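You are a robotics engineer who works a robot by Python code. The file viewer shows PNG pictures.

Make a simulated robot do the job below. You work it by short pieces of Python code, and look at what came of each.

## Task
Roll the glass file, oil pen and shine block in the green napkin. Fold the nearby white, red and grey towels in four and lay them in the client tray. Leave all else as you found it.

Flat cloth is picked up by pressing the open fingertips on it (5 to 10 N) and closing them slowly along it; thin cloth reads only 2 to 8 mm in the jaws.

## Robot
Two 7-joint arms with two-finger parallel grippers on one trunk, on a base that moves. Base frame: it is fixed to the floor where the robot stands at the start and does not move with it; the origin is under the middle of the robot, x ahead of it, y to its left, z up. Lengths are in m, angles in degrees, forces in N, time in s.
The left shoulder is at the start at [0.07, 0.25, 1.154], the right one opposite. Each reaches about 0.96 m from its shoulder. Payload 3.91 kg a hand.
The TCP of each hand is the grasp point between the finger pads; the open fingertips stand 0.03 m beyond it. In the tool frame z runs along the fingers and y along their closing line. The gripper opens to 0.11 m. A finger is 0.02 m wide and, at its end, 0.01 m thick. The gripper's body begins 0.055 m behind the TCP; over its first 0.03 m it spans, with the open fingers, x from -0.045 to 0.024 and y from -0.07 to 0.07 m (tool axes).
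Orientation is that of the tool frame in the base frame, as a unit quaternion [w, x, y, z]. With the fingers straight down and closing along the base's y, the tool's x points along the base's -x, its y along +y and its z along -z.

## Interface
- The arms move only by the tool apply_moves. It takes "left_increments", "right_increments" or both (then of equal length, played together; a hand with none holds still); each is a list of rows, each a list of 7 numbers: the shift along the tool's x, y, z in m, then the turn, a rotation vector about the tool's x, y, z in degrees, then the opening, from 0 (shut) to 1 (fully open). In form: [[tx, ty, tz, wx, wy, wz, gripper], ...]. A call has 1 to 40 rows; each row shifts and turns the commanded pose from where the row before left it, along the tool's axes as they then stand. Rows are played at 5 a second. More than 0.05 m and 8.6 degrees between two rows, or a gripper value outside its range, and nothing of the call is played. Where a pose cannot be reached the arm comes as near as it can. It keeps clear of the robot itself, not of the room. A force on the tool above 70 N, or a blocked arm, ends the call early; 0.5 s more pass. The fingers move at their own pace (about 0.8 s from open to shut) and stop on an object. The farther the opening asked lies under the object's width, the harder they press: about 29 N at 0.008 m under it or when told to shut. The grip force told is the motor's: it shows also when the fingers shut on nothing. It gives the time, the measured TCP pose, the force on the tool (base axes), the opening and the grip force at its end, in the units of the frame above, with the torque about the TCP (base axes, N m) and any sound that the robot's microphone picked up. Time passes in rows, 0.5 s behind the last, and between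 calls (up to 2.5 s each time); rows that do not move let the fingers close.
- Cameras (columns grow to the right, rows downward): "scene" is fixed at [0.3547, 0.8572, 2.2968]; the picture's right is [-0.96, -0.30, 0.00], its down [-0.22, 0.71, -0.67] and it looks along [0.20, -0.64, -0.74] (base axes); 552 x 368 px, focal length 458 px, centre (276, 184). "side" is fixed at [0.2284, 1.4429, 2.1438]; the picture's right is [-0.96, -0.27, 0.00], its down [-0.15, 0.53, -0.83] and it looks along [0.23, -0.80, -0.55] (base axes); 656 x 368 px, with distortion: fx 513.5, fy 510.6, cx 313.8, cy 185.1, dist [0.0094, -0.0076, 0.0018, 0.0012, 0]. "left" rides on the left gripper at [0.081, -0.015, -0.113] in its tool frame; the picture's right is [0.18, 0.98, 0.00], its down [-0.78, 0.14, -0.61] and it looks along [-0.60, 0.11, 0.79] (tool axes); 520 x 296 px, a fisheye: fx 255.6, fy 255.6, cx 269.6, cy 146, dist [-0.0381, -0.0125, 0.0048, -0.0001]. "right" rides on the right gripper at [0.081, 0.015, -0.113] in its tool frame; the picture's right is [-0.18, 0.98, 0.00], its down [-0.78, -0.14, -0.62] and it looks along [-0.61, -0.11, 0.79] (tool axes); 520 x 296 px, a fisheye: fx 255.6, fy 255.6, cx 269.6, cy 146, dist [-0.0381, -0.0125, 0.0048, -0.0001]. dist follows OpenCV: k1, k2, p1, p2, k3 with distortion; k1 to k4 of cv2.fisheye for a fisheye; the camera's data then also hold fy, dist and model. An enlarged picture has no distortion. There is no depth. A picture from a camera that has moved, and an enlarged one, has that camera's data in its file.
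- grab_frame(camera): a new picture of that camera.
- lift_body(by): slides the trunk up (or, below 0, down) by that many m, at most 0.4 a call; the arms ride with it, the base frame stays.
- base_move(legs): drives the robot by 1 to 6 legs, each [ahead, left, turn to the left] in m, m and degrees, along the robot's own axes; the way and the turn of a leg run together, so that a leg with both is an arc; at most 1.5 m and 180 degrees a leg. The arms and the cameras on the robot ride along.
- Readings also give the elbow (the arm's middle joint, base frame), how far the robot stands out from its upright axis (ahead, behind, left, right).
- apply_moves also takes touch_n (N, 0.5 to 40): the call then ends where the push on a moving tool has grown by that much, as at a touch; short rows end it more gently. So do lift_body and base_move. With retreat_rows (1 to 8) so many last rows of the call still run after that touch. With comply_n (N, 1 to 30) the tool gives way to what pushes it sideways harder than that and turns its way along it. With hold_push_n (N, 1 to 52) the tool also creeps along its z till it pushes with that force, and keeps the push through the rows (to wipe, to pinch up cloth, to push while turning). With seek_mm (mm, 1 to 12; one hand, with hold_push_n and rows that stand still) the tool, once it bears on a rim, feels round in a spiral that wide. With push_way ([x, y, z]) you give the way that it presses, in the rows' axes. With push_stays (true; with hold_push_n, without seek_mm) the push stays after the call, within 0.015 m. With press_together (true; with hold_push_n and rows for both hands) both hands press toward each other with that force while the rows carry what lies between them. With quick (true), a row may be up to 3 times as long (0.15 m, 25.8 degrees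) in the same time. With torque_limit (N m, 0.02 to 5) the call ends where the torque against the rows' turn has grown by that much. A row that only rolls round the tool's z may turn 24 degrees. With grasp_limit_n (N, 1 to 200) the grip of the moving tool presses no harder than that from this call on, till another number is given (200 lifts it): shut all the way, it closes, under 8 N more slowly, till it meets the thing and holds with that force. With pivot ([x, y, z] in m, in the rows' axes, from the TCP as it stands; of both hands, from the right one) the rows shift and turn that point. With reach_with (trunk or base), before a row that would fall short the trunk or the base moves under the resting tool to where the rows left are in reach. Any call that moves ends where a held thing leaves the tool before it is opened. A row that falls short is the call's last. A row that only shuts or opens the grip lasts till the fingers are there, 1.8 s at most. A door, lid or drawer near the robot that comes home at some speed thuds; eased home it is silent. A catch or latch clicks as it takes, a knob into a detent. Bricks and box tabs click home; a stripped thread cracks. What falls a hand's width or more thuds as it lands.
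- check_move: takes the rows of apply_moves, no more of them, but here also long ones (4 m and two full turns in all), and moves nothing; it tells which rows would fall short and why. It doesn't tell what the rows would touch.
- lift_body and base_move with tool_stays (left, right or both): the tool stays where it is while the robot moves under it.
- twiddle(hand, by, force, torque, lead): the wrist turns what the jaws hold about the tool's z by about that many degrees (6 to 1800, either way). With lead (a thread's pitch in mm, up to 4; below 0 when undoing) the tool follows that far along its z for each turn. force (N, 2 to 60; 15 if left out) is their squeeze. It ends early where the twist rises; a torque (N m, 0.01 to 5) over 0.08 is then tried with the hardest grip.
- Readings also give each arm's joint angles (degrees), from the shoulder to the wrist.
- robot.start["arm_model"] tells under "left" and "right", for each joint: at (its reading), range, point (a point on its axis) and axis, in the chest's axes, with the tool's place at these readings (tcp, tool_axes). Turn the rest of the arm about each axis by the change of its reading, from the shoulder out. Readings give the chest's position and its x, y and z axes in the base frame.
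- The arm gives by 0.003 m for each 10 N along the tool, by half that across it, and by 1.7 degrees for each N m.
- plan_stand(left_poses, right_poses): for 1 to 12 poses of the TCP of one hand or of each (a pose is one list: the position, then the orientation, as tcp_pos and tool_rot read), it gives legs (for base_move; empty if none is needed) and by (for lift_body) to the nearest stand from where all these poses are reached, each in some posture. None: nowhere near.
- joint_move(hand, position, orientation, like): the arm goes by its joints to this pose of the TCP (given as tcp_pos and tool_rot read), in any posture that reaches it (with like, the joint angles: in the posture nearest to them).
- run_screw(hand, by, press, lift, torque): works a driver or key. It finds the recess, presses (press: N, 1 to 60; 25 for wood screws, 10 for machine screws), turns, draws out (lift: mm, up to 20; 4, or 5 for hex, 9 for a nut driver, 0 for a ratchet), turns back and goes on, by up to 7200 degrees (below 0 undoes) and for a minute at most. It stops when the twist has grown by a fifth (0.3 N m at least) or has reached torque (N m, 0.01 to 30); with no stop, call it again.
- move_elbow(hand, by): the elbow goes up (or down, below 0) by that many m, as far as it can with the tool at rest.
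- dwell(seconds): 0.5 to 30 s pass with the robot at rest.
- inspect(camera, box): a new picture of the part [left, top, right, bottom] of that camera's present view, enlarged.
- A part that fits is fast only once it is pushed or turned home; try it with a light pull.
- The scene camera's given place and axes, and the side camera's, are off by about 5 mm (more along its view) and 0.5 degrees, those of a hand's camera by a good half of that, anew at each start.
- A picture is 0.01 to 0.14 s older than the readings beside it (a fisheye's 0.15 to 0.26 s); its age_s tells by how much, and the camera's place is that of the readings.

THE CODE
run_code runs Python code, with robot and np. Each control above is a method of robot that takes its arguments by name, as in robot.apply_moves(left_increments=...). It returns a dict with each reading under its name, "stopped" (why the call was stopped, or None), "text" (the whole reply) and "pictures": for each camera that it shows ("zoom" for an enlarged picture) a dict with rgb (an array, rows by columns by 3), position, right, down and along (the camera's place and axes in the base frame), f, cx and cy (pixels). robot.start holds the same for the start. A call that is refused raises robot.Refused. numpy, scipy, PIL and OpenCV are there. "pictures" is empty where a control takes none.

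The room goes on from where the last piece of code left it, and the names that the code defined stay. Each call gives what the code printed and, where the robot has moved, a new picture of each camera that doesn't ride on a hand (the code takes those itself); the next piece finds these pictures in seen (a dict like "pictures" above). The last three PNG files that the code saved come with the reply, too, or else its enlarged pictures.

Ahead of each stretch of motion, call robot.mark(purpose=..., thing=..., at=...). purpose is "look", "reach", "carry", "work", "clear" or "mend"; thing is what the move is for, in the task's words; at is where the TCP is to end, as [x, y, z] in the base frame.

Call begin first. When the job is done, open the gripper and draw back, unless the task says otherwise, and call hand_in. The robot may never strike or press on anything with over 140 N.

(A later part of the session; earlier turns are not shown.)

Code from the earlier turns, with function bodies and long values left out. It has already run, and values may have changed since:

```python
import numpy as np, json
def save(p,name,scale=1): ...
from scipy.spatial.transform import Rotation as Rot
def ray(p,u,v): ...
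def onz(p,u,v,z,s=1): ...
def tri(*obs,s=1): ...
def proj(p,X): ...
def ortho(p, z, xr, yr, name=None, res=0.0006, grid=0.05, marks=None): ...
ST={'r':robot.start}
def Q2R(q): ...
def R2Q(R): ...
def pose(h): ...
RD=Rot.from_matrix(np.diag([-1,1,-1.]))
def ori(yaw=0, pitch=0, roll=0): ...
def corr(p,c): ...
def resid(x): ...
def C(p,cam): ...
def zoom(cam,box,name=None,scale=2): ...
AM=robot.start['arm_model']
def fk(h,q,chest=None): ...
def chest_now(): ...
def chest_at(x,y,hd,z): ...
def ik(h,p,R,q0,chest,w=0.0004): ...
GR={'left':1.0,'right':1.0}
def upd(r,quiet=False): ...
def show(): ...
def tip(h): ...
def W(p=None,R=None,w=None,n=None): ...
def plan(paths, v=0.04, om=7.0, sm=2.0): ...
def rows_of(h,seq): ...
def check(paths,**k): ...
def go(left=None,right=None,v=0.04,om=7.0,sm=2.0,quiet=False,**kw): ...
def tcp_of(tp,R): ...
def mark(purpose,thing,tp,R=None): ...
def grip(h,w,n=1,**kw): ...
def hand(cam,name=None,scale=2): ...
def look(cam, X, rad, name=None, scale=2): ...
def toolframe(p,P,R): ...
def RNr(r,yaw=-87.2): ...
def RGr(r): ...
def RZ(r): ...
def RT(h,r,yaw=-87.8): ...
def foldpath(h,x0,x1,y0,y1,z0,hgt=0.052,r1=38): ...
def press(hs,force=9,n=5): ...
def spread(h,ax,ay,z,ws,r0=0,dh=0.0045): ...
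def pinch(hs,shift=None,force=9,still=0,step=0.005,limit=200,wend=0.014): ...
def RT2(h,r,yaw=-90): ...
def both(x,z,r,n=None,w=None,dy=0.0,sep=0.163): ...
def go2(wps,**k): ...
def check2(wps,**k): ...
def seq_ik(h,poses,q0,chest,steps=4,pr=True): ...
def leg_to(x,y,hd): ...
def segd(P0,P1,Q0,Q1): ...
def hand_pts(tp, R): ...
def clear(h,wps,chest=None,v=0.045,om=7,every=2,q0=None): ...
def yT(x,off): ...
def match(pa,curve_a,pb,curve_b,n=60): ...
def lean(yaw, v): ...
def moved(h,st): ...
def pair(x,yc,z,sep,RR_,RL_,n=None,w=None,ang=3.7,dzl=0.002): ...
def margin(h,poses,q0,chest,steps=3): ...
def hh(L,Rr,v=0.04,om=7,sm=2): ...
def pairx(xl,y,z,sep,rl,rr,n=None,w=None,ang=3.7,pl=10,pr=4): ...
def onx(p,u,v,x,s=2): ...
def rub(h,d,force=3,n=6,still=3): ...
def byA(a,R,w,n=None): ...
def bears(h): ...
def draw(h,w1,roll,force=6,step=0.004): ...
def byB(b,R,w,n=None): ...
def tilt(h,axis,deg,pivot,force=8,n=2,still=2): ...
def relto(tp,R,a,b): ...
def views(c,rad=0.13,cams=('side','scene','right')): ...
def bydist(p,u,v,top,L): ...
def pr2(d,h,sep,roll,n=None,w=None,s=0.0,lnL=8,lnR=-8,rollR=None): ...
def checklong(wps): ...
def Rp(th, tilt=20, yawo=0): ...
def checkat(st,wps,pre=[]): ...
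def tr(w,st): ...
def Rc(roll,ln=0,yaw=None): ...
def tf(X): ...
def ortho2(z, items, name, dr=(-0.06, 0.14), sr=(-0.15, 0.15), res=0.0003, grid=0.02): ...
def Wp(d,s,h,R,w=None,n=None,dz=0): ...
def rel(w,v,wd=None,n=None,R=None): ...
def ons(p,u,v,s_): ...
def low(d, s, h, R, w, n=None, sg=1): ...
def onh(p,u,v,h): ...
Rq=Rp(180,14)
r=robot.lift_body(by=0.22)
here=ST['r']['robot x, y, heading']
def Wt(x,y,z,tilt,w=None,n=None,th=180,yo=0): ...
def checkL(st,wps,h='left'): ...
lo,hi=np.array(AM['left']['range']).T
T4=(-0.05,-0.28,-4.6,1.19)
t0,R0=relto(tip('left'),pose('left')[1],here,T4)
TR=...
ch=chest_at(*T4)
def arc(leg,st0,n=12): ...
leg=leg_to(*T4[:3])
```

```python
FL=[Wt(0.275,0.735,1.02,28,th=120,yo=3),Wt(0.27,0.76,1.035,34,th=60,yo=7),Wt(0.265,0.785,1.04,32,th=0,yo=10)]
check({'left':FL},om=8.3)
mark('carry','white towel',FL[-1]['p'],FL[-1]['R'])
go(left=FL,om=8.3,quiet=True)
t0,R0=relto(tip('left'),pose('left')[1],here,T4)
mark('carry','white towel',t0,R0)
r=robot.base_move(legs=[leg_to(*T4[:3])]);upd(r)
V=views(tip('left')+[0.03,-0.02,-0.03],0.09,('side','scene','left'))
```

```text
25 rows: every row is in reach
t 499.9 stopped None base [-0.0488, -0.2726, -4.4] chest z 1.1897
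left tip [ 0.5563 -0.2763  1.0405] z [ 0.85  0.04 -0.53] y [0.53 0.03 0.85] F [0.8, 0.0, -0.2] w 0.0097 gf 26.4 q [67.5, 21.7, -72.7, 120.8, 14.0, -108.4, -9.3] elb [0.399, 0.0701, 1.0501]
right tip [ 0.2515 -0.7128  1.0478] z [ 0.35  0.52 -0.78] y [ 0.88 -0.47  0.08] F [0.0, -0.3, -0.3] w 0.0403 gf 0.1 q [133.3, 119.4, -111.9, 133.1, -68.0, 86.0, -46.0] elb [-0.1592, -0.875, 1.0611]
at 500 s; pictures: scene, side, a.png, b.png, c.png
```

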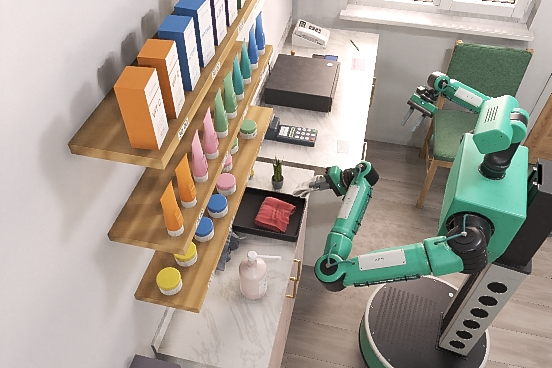

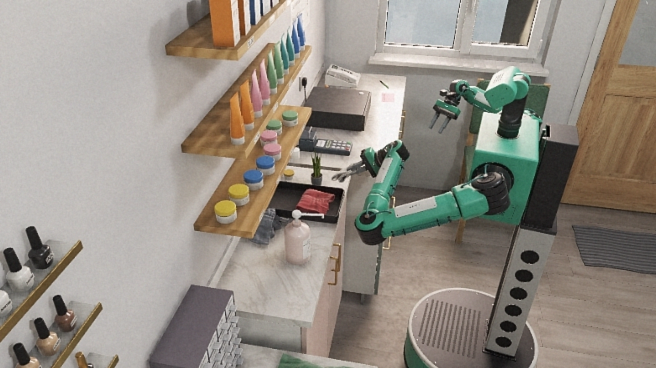

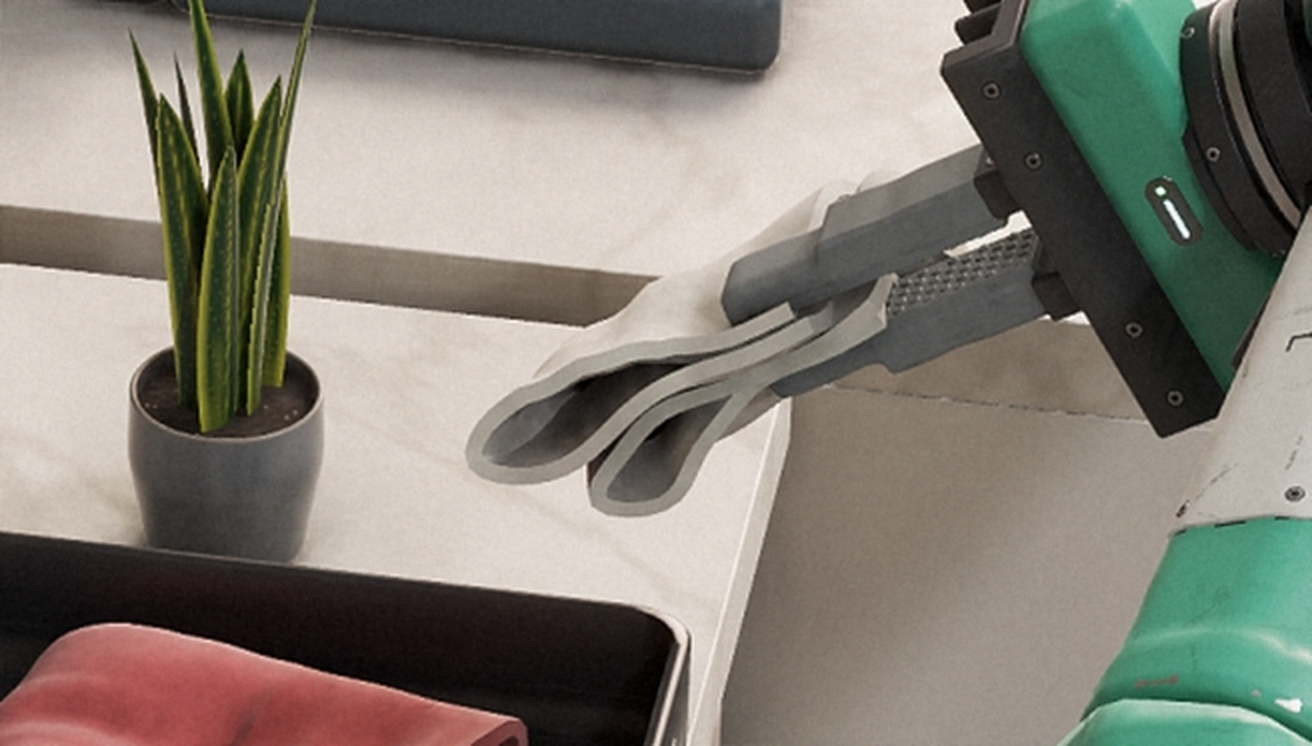

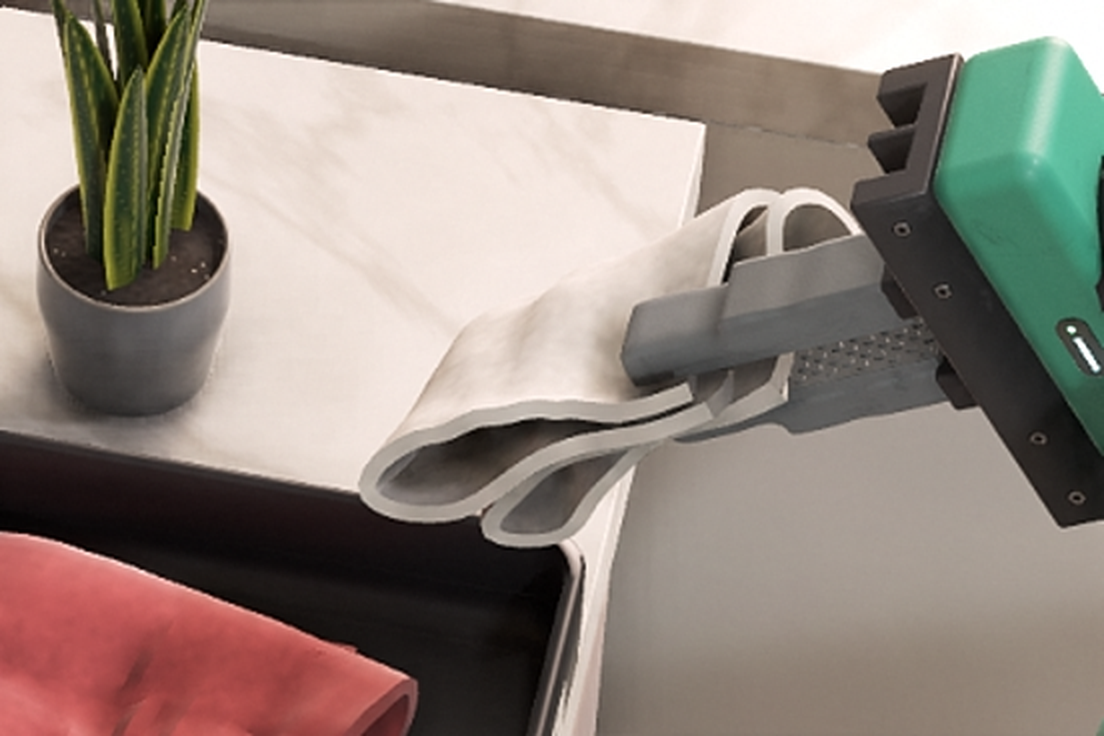

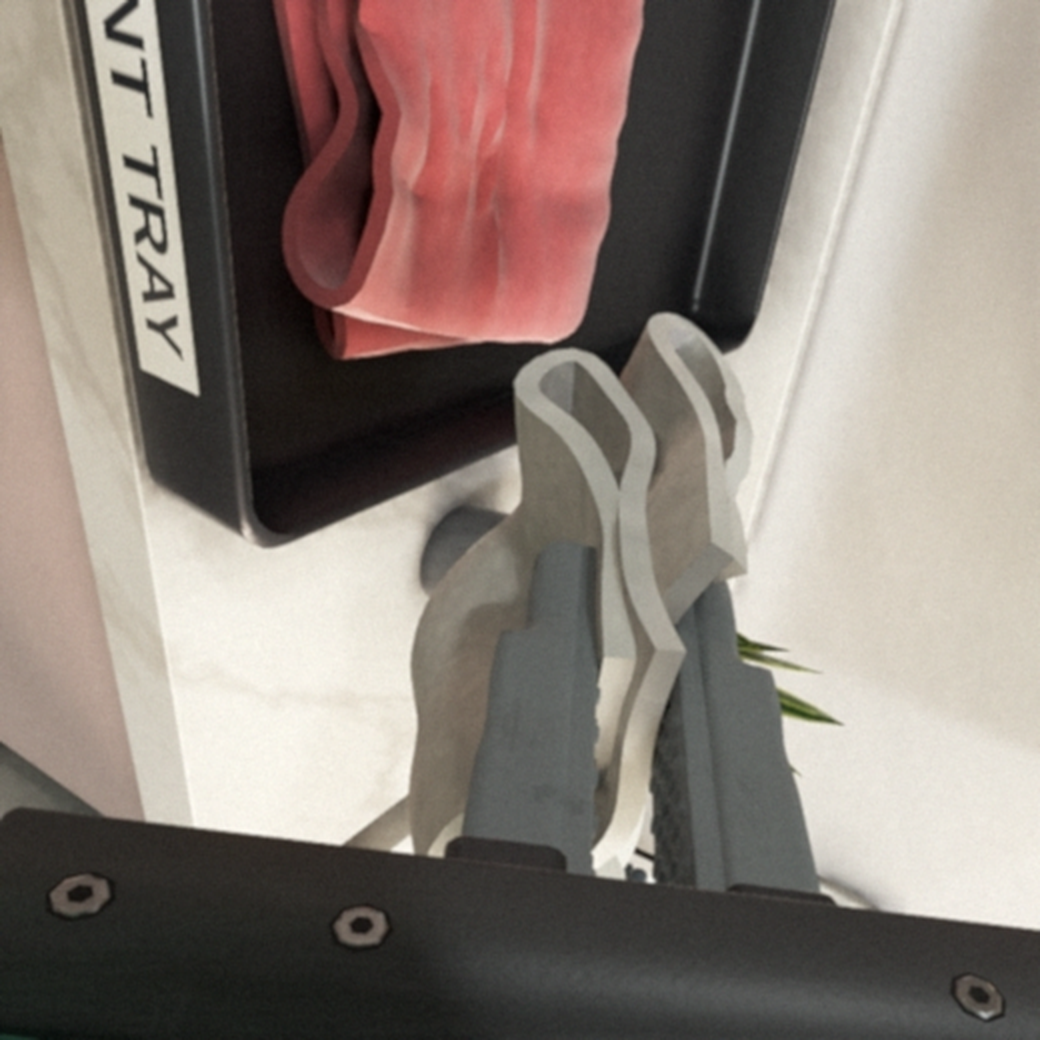

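```python
TR=[Wt(0.66,-0.235,1.03,30,th=0),Wt(0.775,-0.222,1.0,30,th=0),Wt(0.80,-0.221,0.965,33,th=0),Wt(0.797,-0.222,0.935,40,th=0)]
check({'left':TR},v=0.03);clear('left',TR+[Wt(0.787,-0.223,0.906,50,th=0)])
```

```text
13 rows: every row is in reach
end q [ 68.  19. -69.  71.  32. -73. -31.] joint margin 9.0
   nozzle (np.float64(0.079), 'fore', 10, array([0.404, 0.047, 1.05 ]))
   lotion (np.float64(0.138), 'fore', 10, array([0.404, 0.047, 1.05 ]))
   shelf (np.float64(0.086), 'hand', 6, array([0.399, 0.075, 1.059]))
   plant (np.float64(0.078), 'hand', 10, array([0.404, 0.047, 1.05 ]))
   roll (np.float64(0.396), 'upper', 4, array([0.393, 0.098, 1.062]))
   counter (np.float64(0.116), 'hand', 10, array([0.404, 0.047, 1.05 ]))
   chest (np.float64(0.428), 'upper', 4, array([0.393, 0.098, 1.062]))
   rim (np.float64(0.094), 'fore', 8, array([0.402, 0.055, 1.051]))
at 500 s; pictures: scene, side
```

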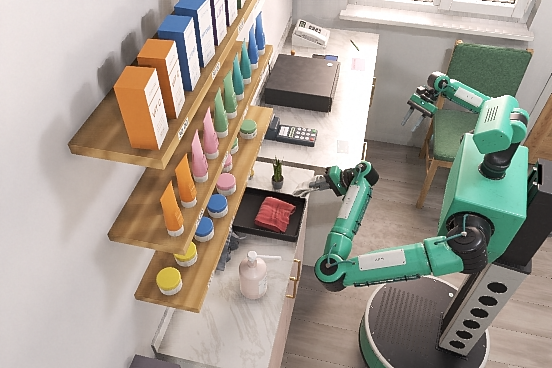

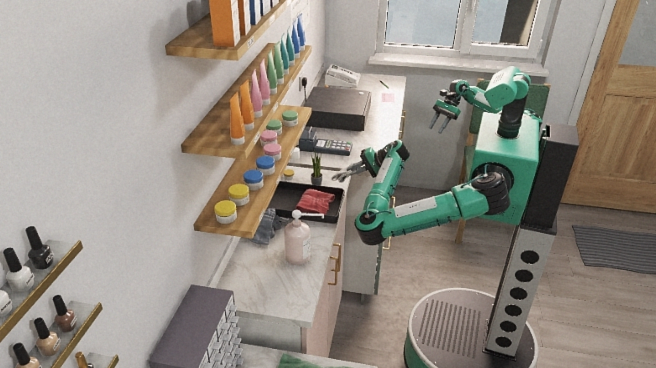

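```python
TR=[Wt(0.66,-0.235,1.03,30,th=0),Wt(0.775,-0.220,1.0,30,th=0),Wt(0.797,-0.218,0.953,34,th=0)]
mark('carry','white towel',(0.787,-0.221,0.906),Rp(0,50))
go(left=TR,v=0.028)
V=views(np.array([0.81,-0.24,0.92]),0.09,('side','scene','left'))
```

```text
t 502.9 stopped None base [-0.0488, -0.2727, -4.4] chest z 1.1895
left tip [ 0.7976 -0.2172  0.9531] z [ 0.83  0.06 -0.56] y [0.56 0.04 0.83] F [0.4, -0.3, -0.1] w 0.0099 gf 27.2 q [67.2, 22.2, -70.8, 79.5, 16.5, -69.7, -21.3] elb [0.3979, 0.0731, 1.05]
right tip [ 0.2511 -0.7124  1.0481] z [ 0.35  0.51 -0.78] y [ 0.88 -0.47  0.08] F [0.0, -0.2, -0.2] w 0.0403 gf 0.1 q [133.3, 119.5, -111.8, 133.2, -67.9, 86.1, -46.0] elb [-0.1591, -0.875, 1.06]
  > left joints allow a turn about the tool's z of: [200.0, -220.0]
at 503 s; pictures: scene, side, a.png, b.png, c.png
```

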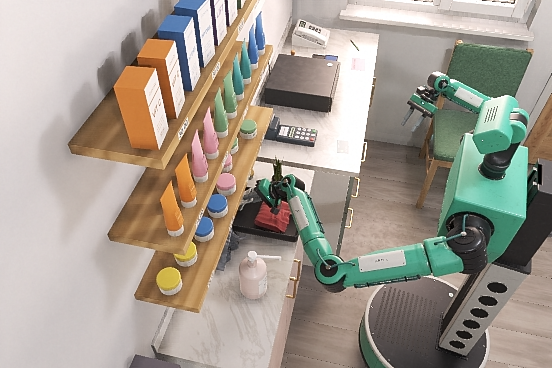

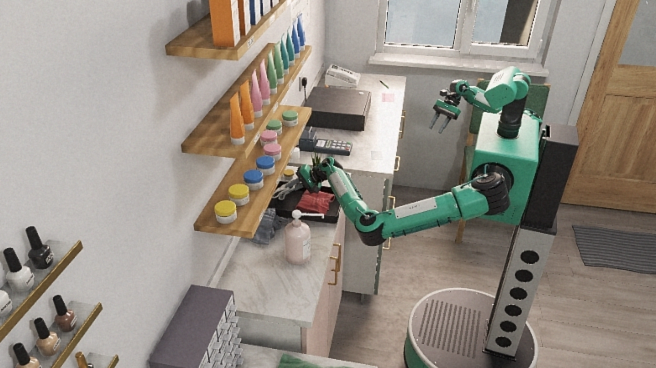

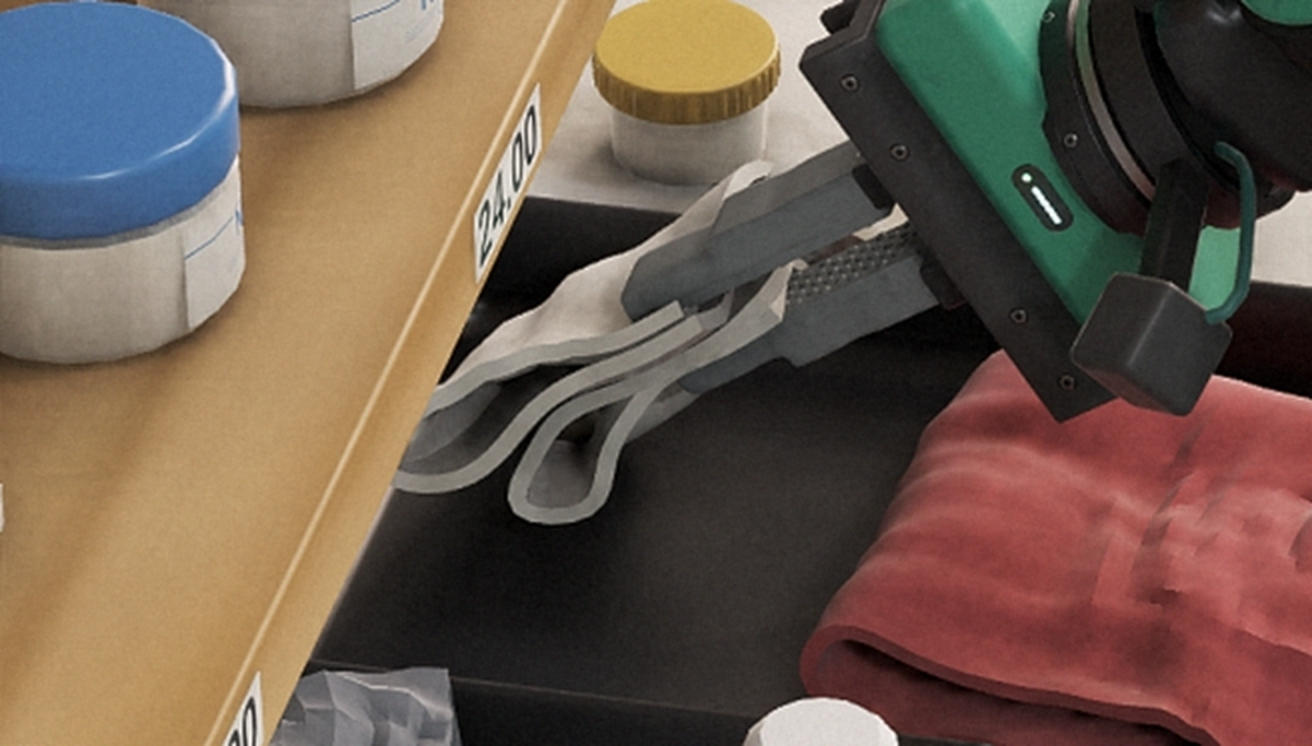

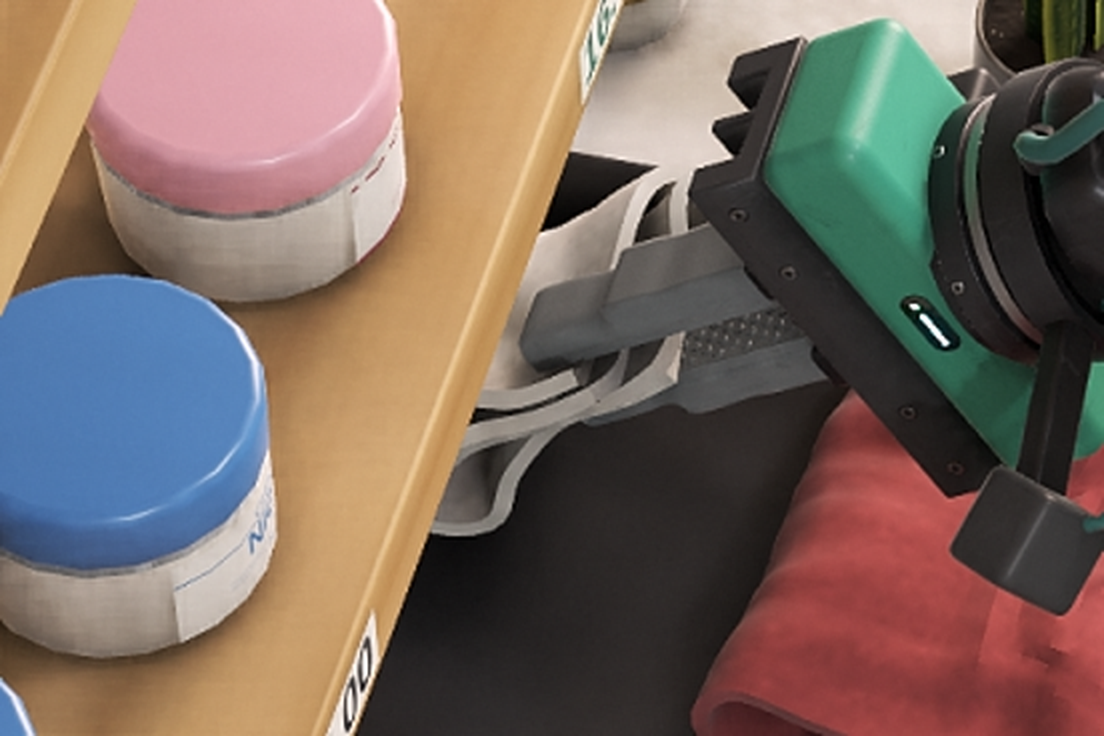

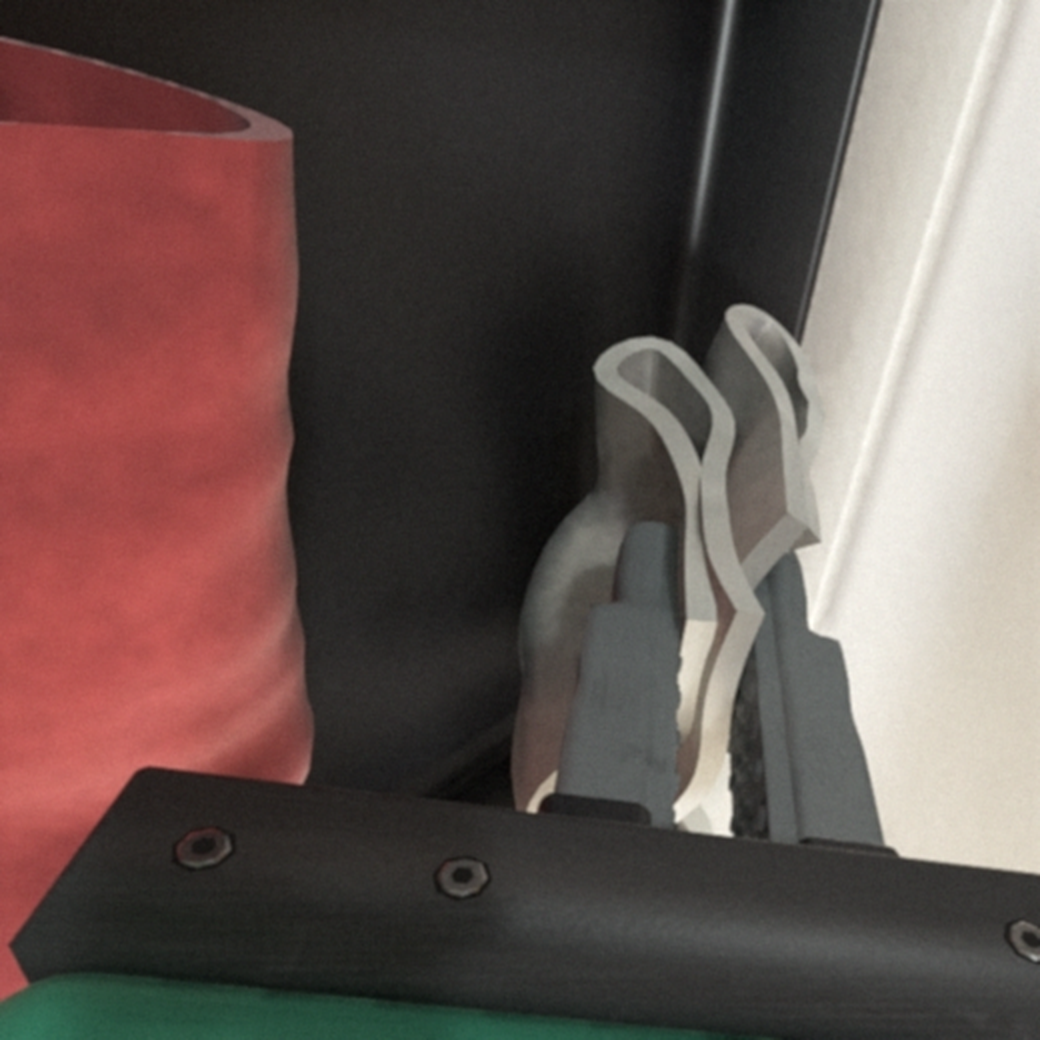

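```python
go(left=[Wt(0.792,-0.219,0.932,40,th=0,n=3),Wt(0.781,-0.221,0.907,50,th=0,n=4)],sm=1.5)
V=views(np.array([0.80,-0.24,0.91]),0.08,('side','scene','left'))
```

```text
t 505.4 stopped None base [-0.0488, -0.2727, -4.4] chest z 1.1895
left tip [ 0.7809 -0.2215  0.9075] z [ 0.64  0.04 -0.77] y [0.77 0.05 0.64] F [0.3, 0.1, 1.8] w 0.0099 gf 27.2 q [67.8, 19.7, -69.5, 73.3, 32.2, -74.2, -29.4] elb [0.403, 0.0559, 1.052]
right tip [ 0.2512 -0.7125  1.048 ] z [ 0.35  0.52 -0.78] y [ 0.88 -0.47  0.08] F [0.1, -0.3, -0.2] w 0.0403 gf 0.1 q [133.3, 119.5, -111.8, 133.2, -67.9, 86.1, -46.0] elb [-0.1589, -0.8751, 1.0611]
  > left joints allow a turn about the tool's z of: [160.0, -250.0]
at 505 s; pictures: scene, side, a.png, b.png, c.png
```

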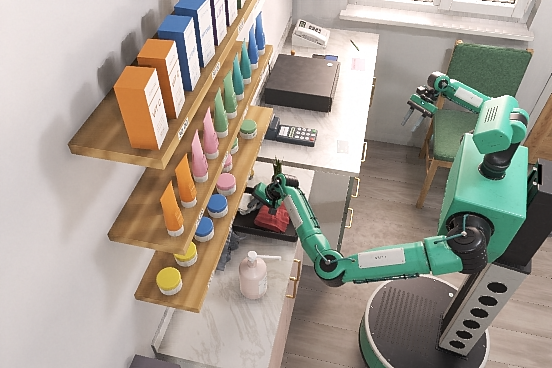

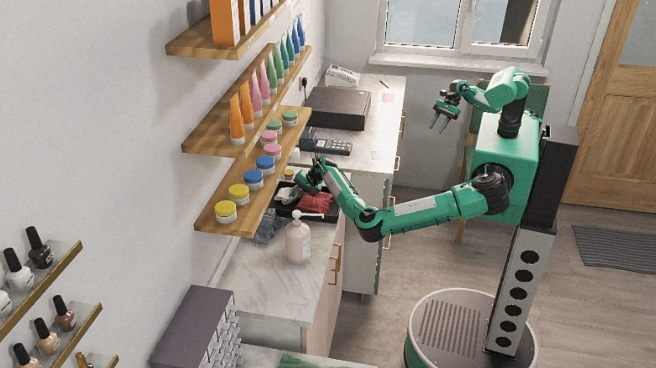

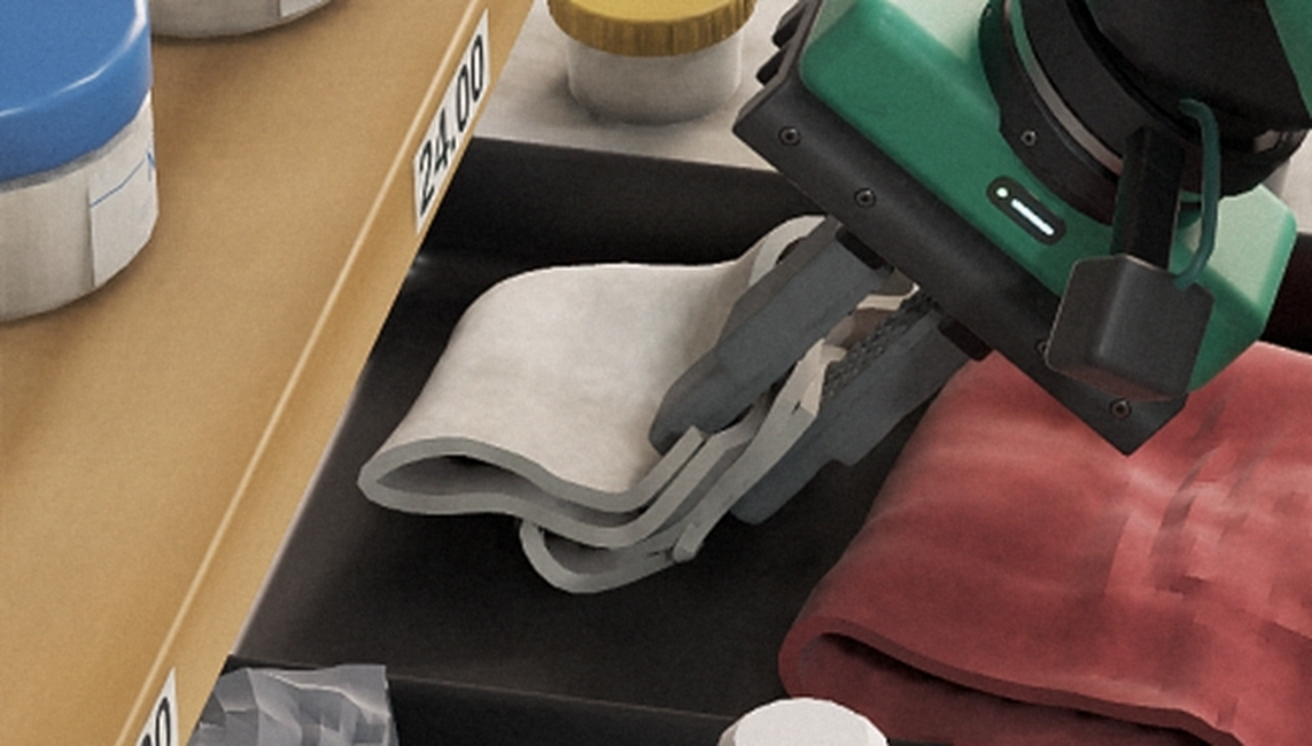

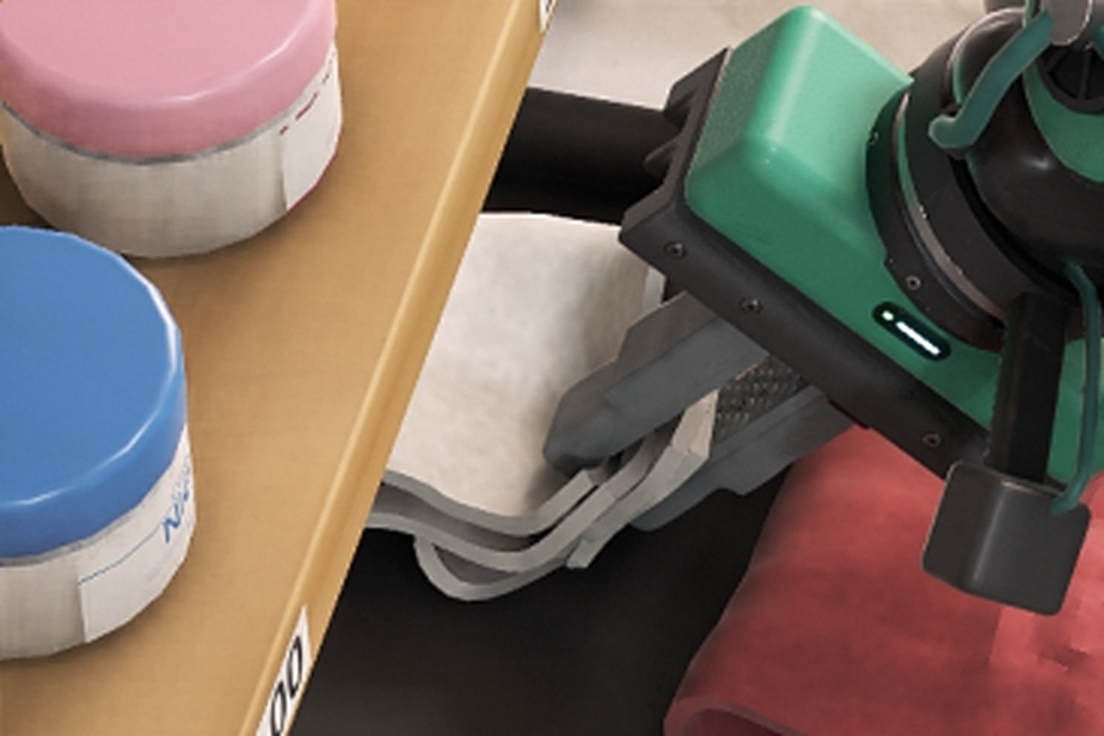

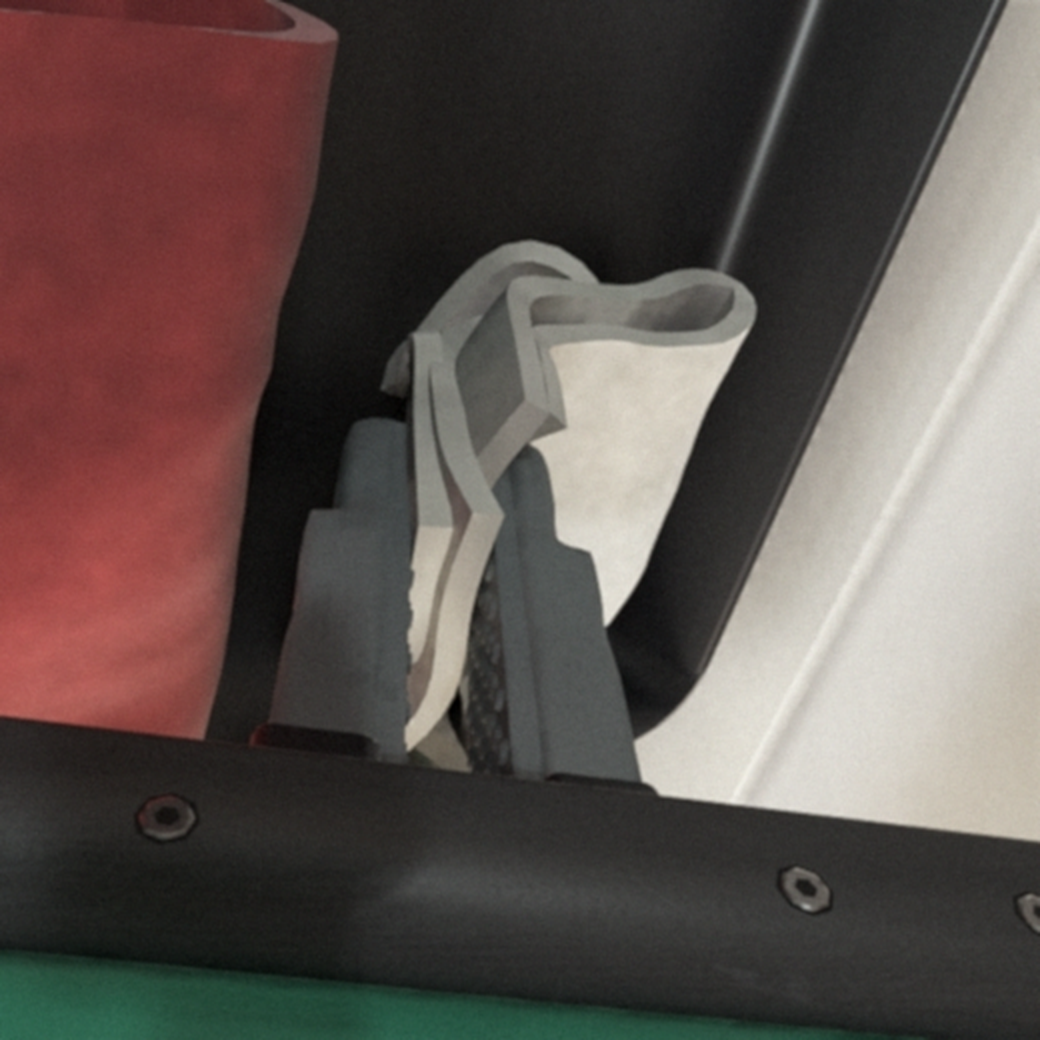

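```python
mark('mend','white towel',(0.762,-0.222,0.907),Rp(0,54))
go(left=[Wt(0.783,-0.221,0.926,48,th=0,n=3),Wt(0.765,-0.222,0.921,50,th=0,n=3),Wt(0.757,-0.223,0.91,54,th=0,n=3)],sm=1.5)
V=views(np.array([0.79,-0.24,0.91]),0.08,('side','scene','left'))
```

```text
t 508.1 stopped None base [-0.0488, -0.2727, -4.4] chest z 1.1895
left tip [ 0.7571 -0.2224  0.9104] z [ 0.59  0.04 -0.81] y [0.8  0.06 0.59] F [1.1, 0.2, 1.1] w 0.0099 gf 26.8 q [67.4, 20.7, -68.4, 77.0, 34.9, -78.6, -29.2] elb [0.401, 0.0627, 1.05]
right tip [ 0.2511 -0.7123  1.0481] z [ 0.35  0.52 -0.78] y [ 0.88 -0.47  0.08] F [0.1, -0.4, -0.2] w 0.0403 gf 0.0 q [133.3, 119.5, -111.8, 133.2, -67.9, 86.1, -46.0] elb [-0.1591, -0.8749, 1.0601]
  > left joints allow a turn about the tool's z of: [160.0, -240.0]
at 508 s; pictures: scene, side, a.png, b.png, c.png
```

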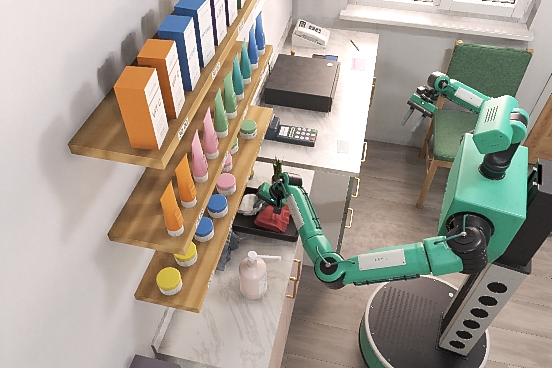

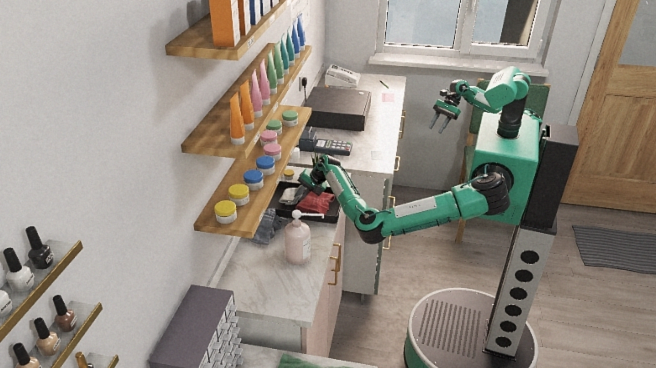

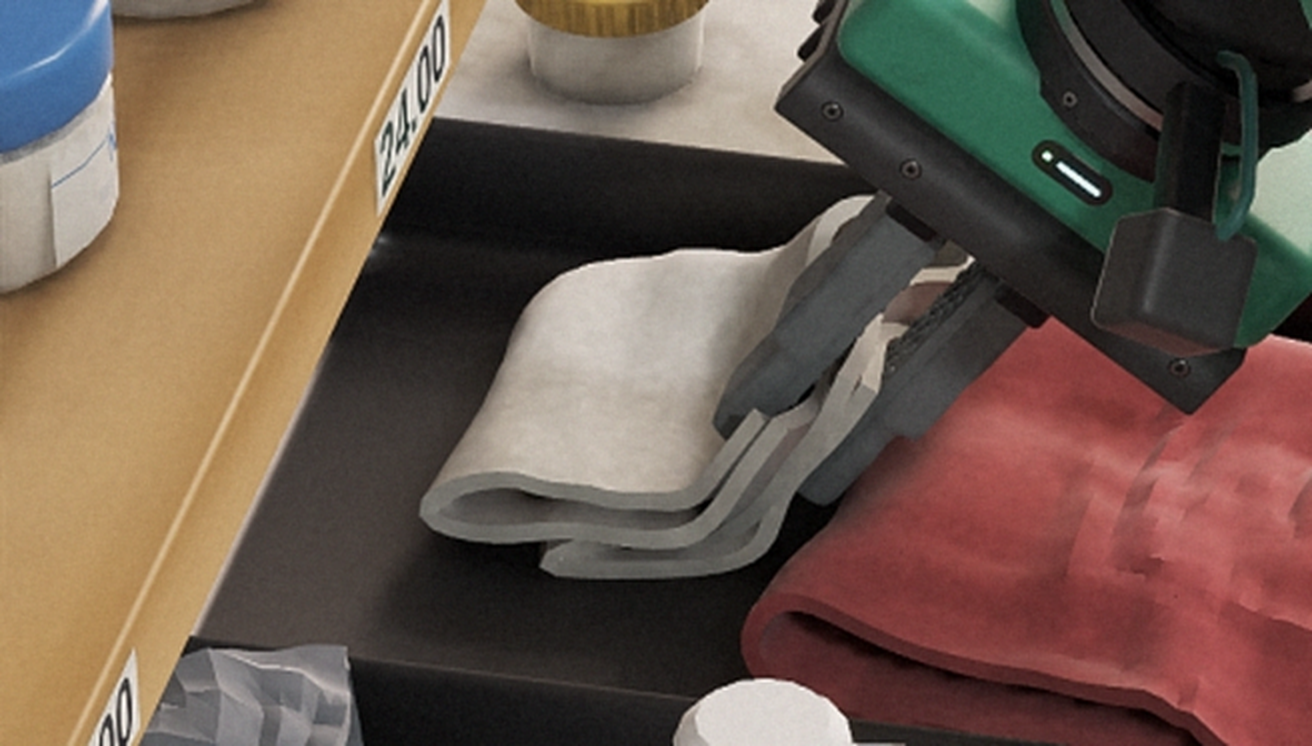

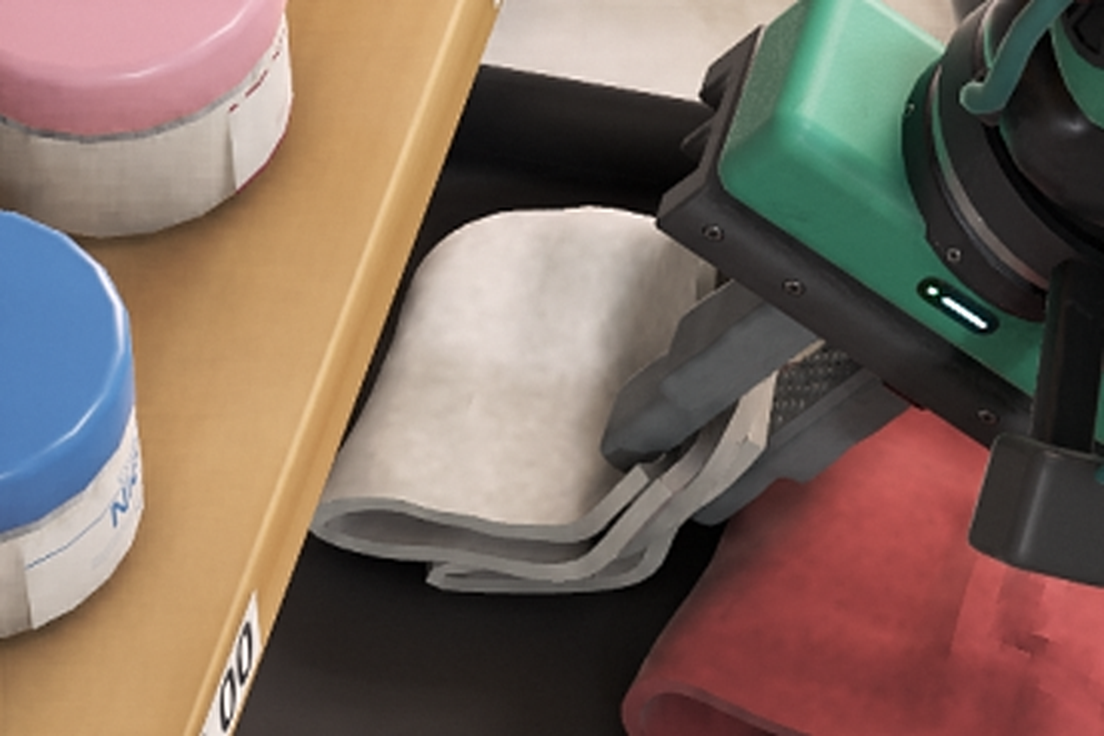

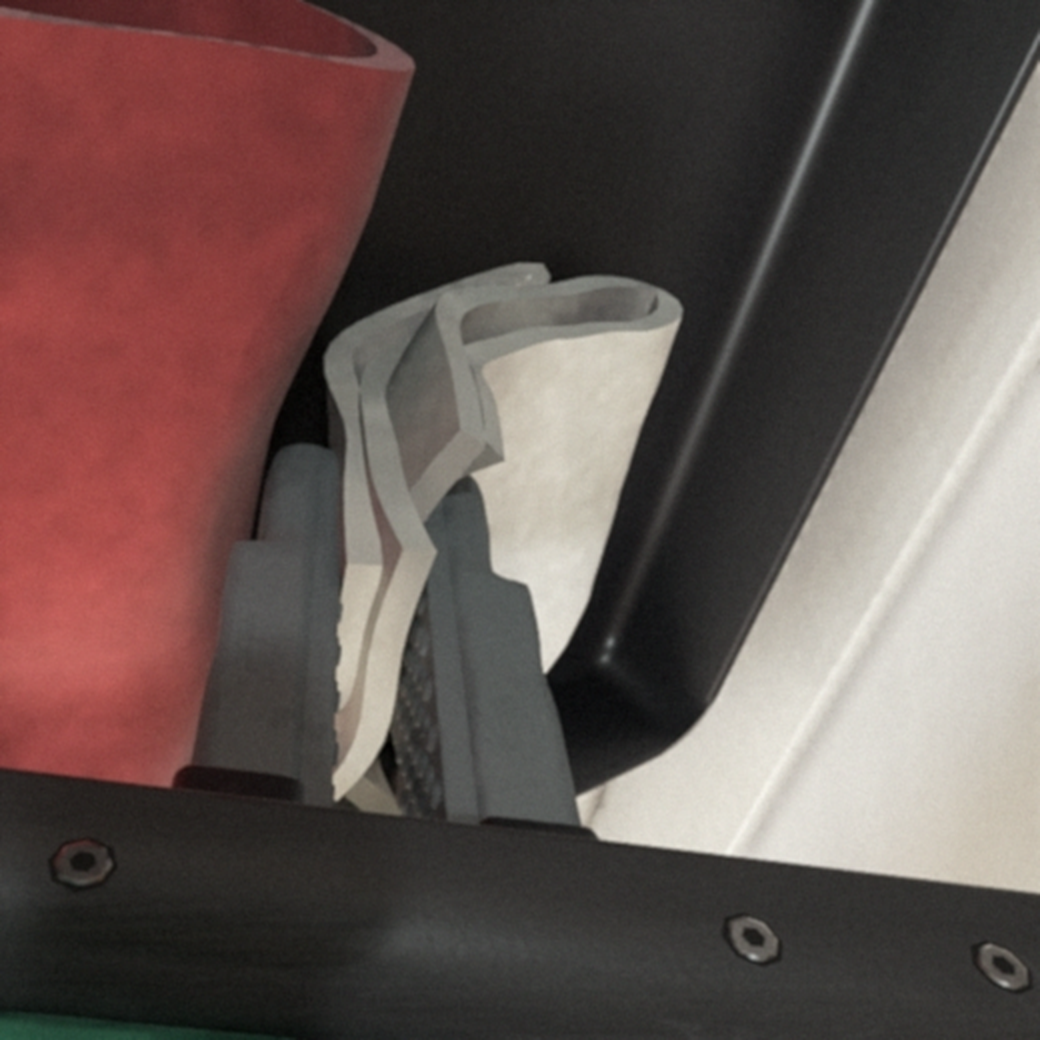

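```python
RL_=[Wt(0.775,-0.221,0.945,44,th=0),Wt(0.81,-0.217,0.968,32,th=0),Wt(0.832,-0.215,0.962,30,th=0),Wt(0.826,-0.216,0.94,31,th=0,n=3),Wt(0.806,-0.218,0.922,35,th=0,n=3)]
clear('left',RL_)
mark('mend','white towel',(0.79,-0.22,0.906),Rp(0,40))
go(left=RL_,v=0.016,sm=1.5)
V=views(np.array([0.81,-0.24,0.91]),0.08,('side','scene','left'))
```

```text
end q [ 66.  21. -72.  75.  16. -66. -21.] joint margin 37.0
   nozzle (np.float64(0.075), 'fore', 2, array([0.402, 0.067, 1.058]))
   lotion (np.float64(0.135), 'fore', 10, array([0.397, 0.061, 1.042]))
   shelf (np.float64(0.093), 'hand', 2, array([0.402, 0.067, 1.058]))
   plant (np.float64(0.08), 'hand', 0, array([0.401, 0.061, 1.052]))
   roll (np.float64(0.413), 'upper', 11, array([0.397, 0.061, 1.042]))
   counter (np.float64(0.106), 'hand', 0, array([0.401, 0.061, 1.052]))
   chest (np.float64(0.442), 'upper', 2, array([0.402, 0.067, 1.058]))
   rim (np.float64(0.075), 'fore', 10, array([0.397, 0.061, 1.042]))
t 511.1 stopped None base [-0.0488, -0.2727, -4.4] chest z 1.1904
left tip [ 0.8053 -0.2187  0.9212] z [ 0.82  0.05 -0.57] y [0.57 0.04 0.82] F [0.8, -0.3, 0.1] w 0.0097 gf 26.9 q [65.9, 20.8, -71.9, 75.5, 15.9, -66.6, -20.9] elb [0.396, 0.064, 1.0409]
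right tip [ 0.2512 -0.7124  1.0481] z [ 0.35  0.52 -0.78] y [ 0.88 -0.47  0.08] F [0.1, -0.3, -0.2] w 0.0403 gf 0.1 q [133.3, 119.6, -111.9, 133.2, -68.0, 86.1, -46.1] elb [-0.1598, -0.8751, 1.061]
  > left joints allow a turn about the tool's z of: [200.0, -220.0]
at 511 s; pictures: scene, side, a.png, b.png, c.png
```

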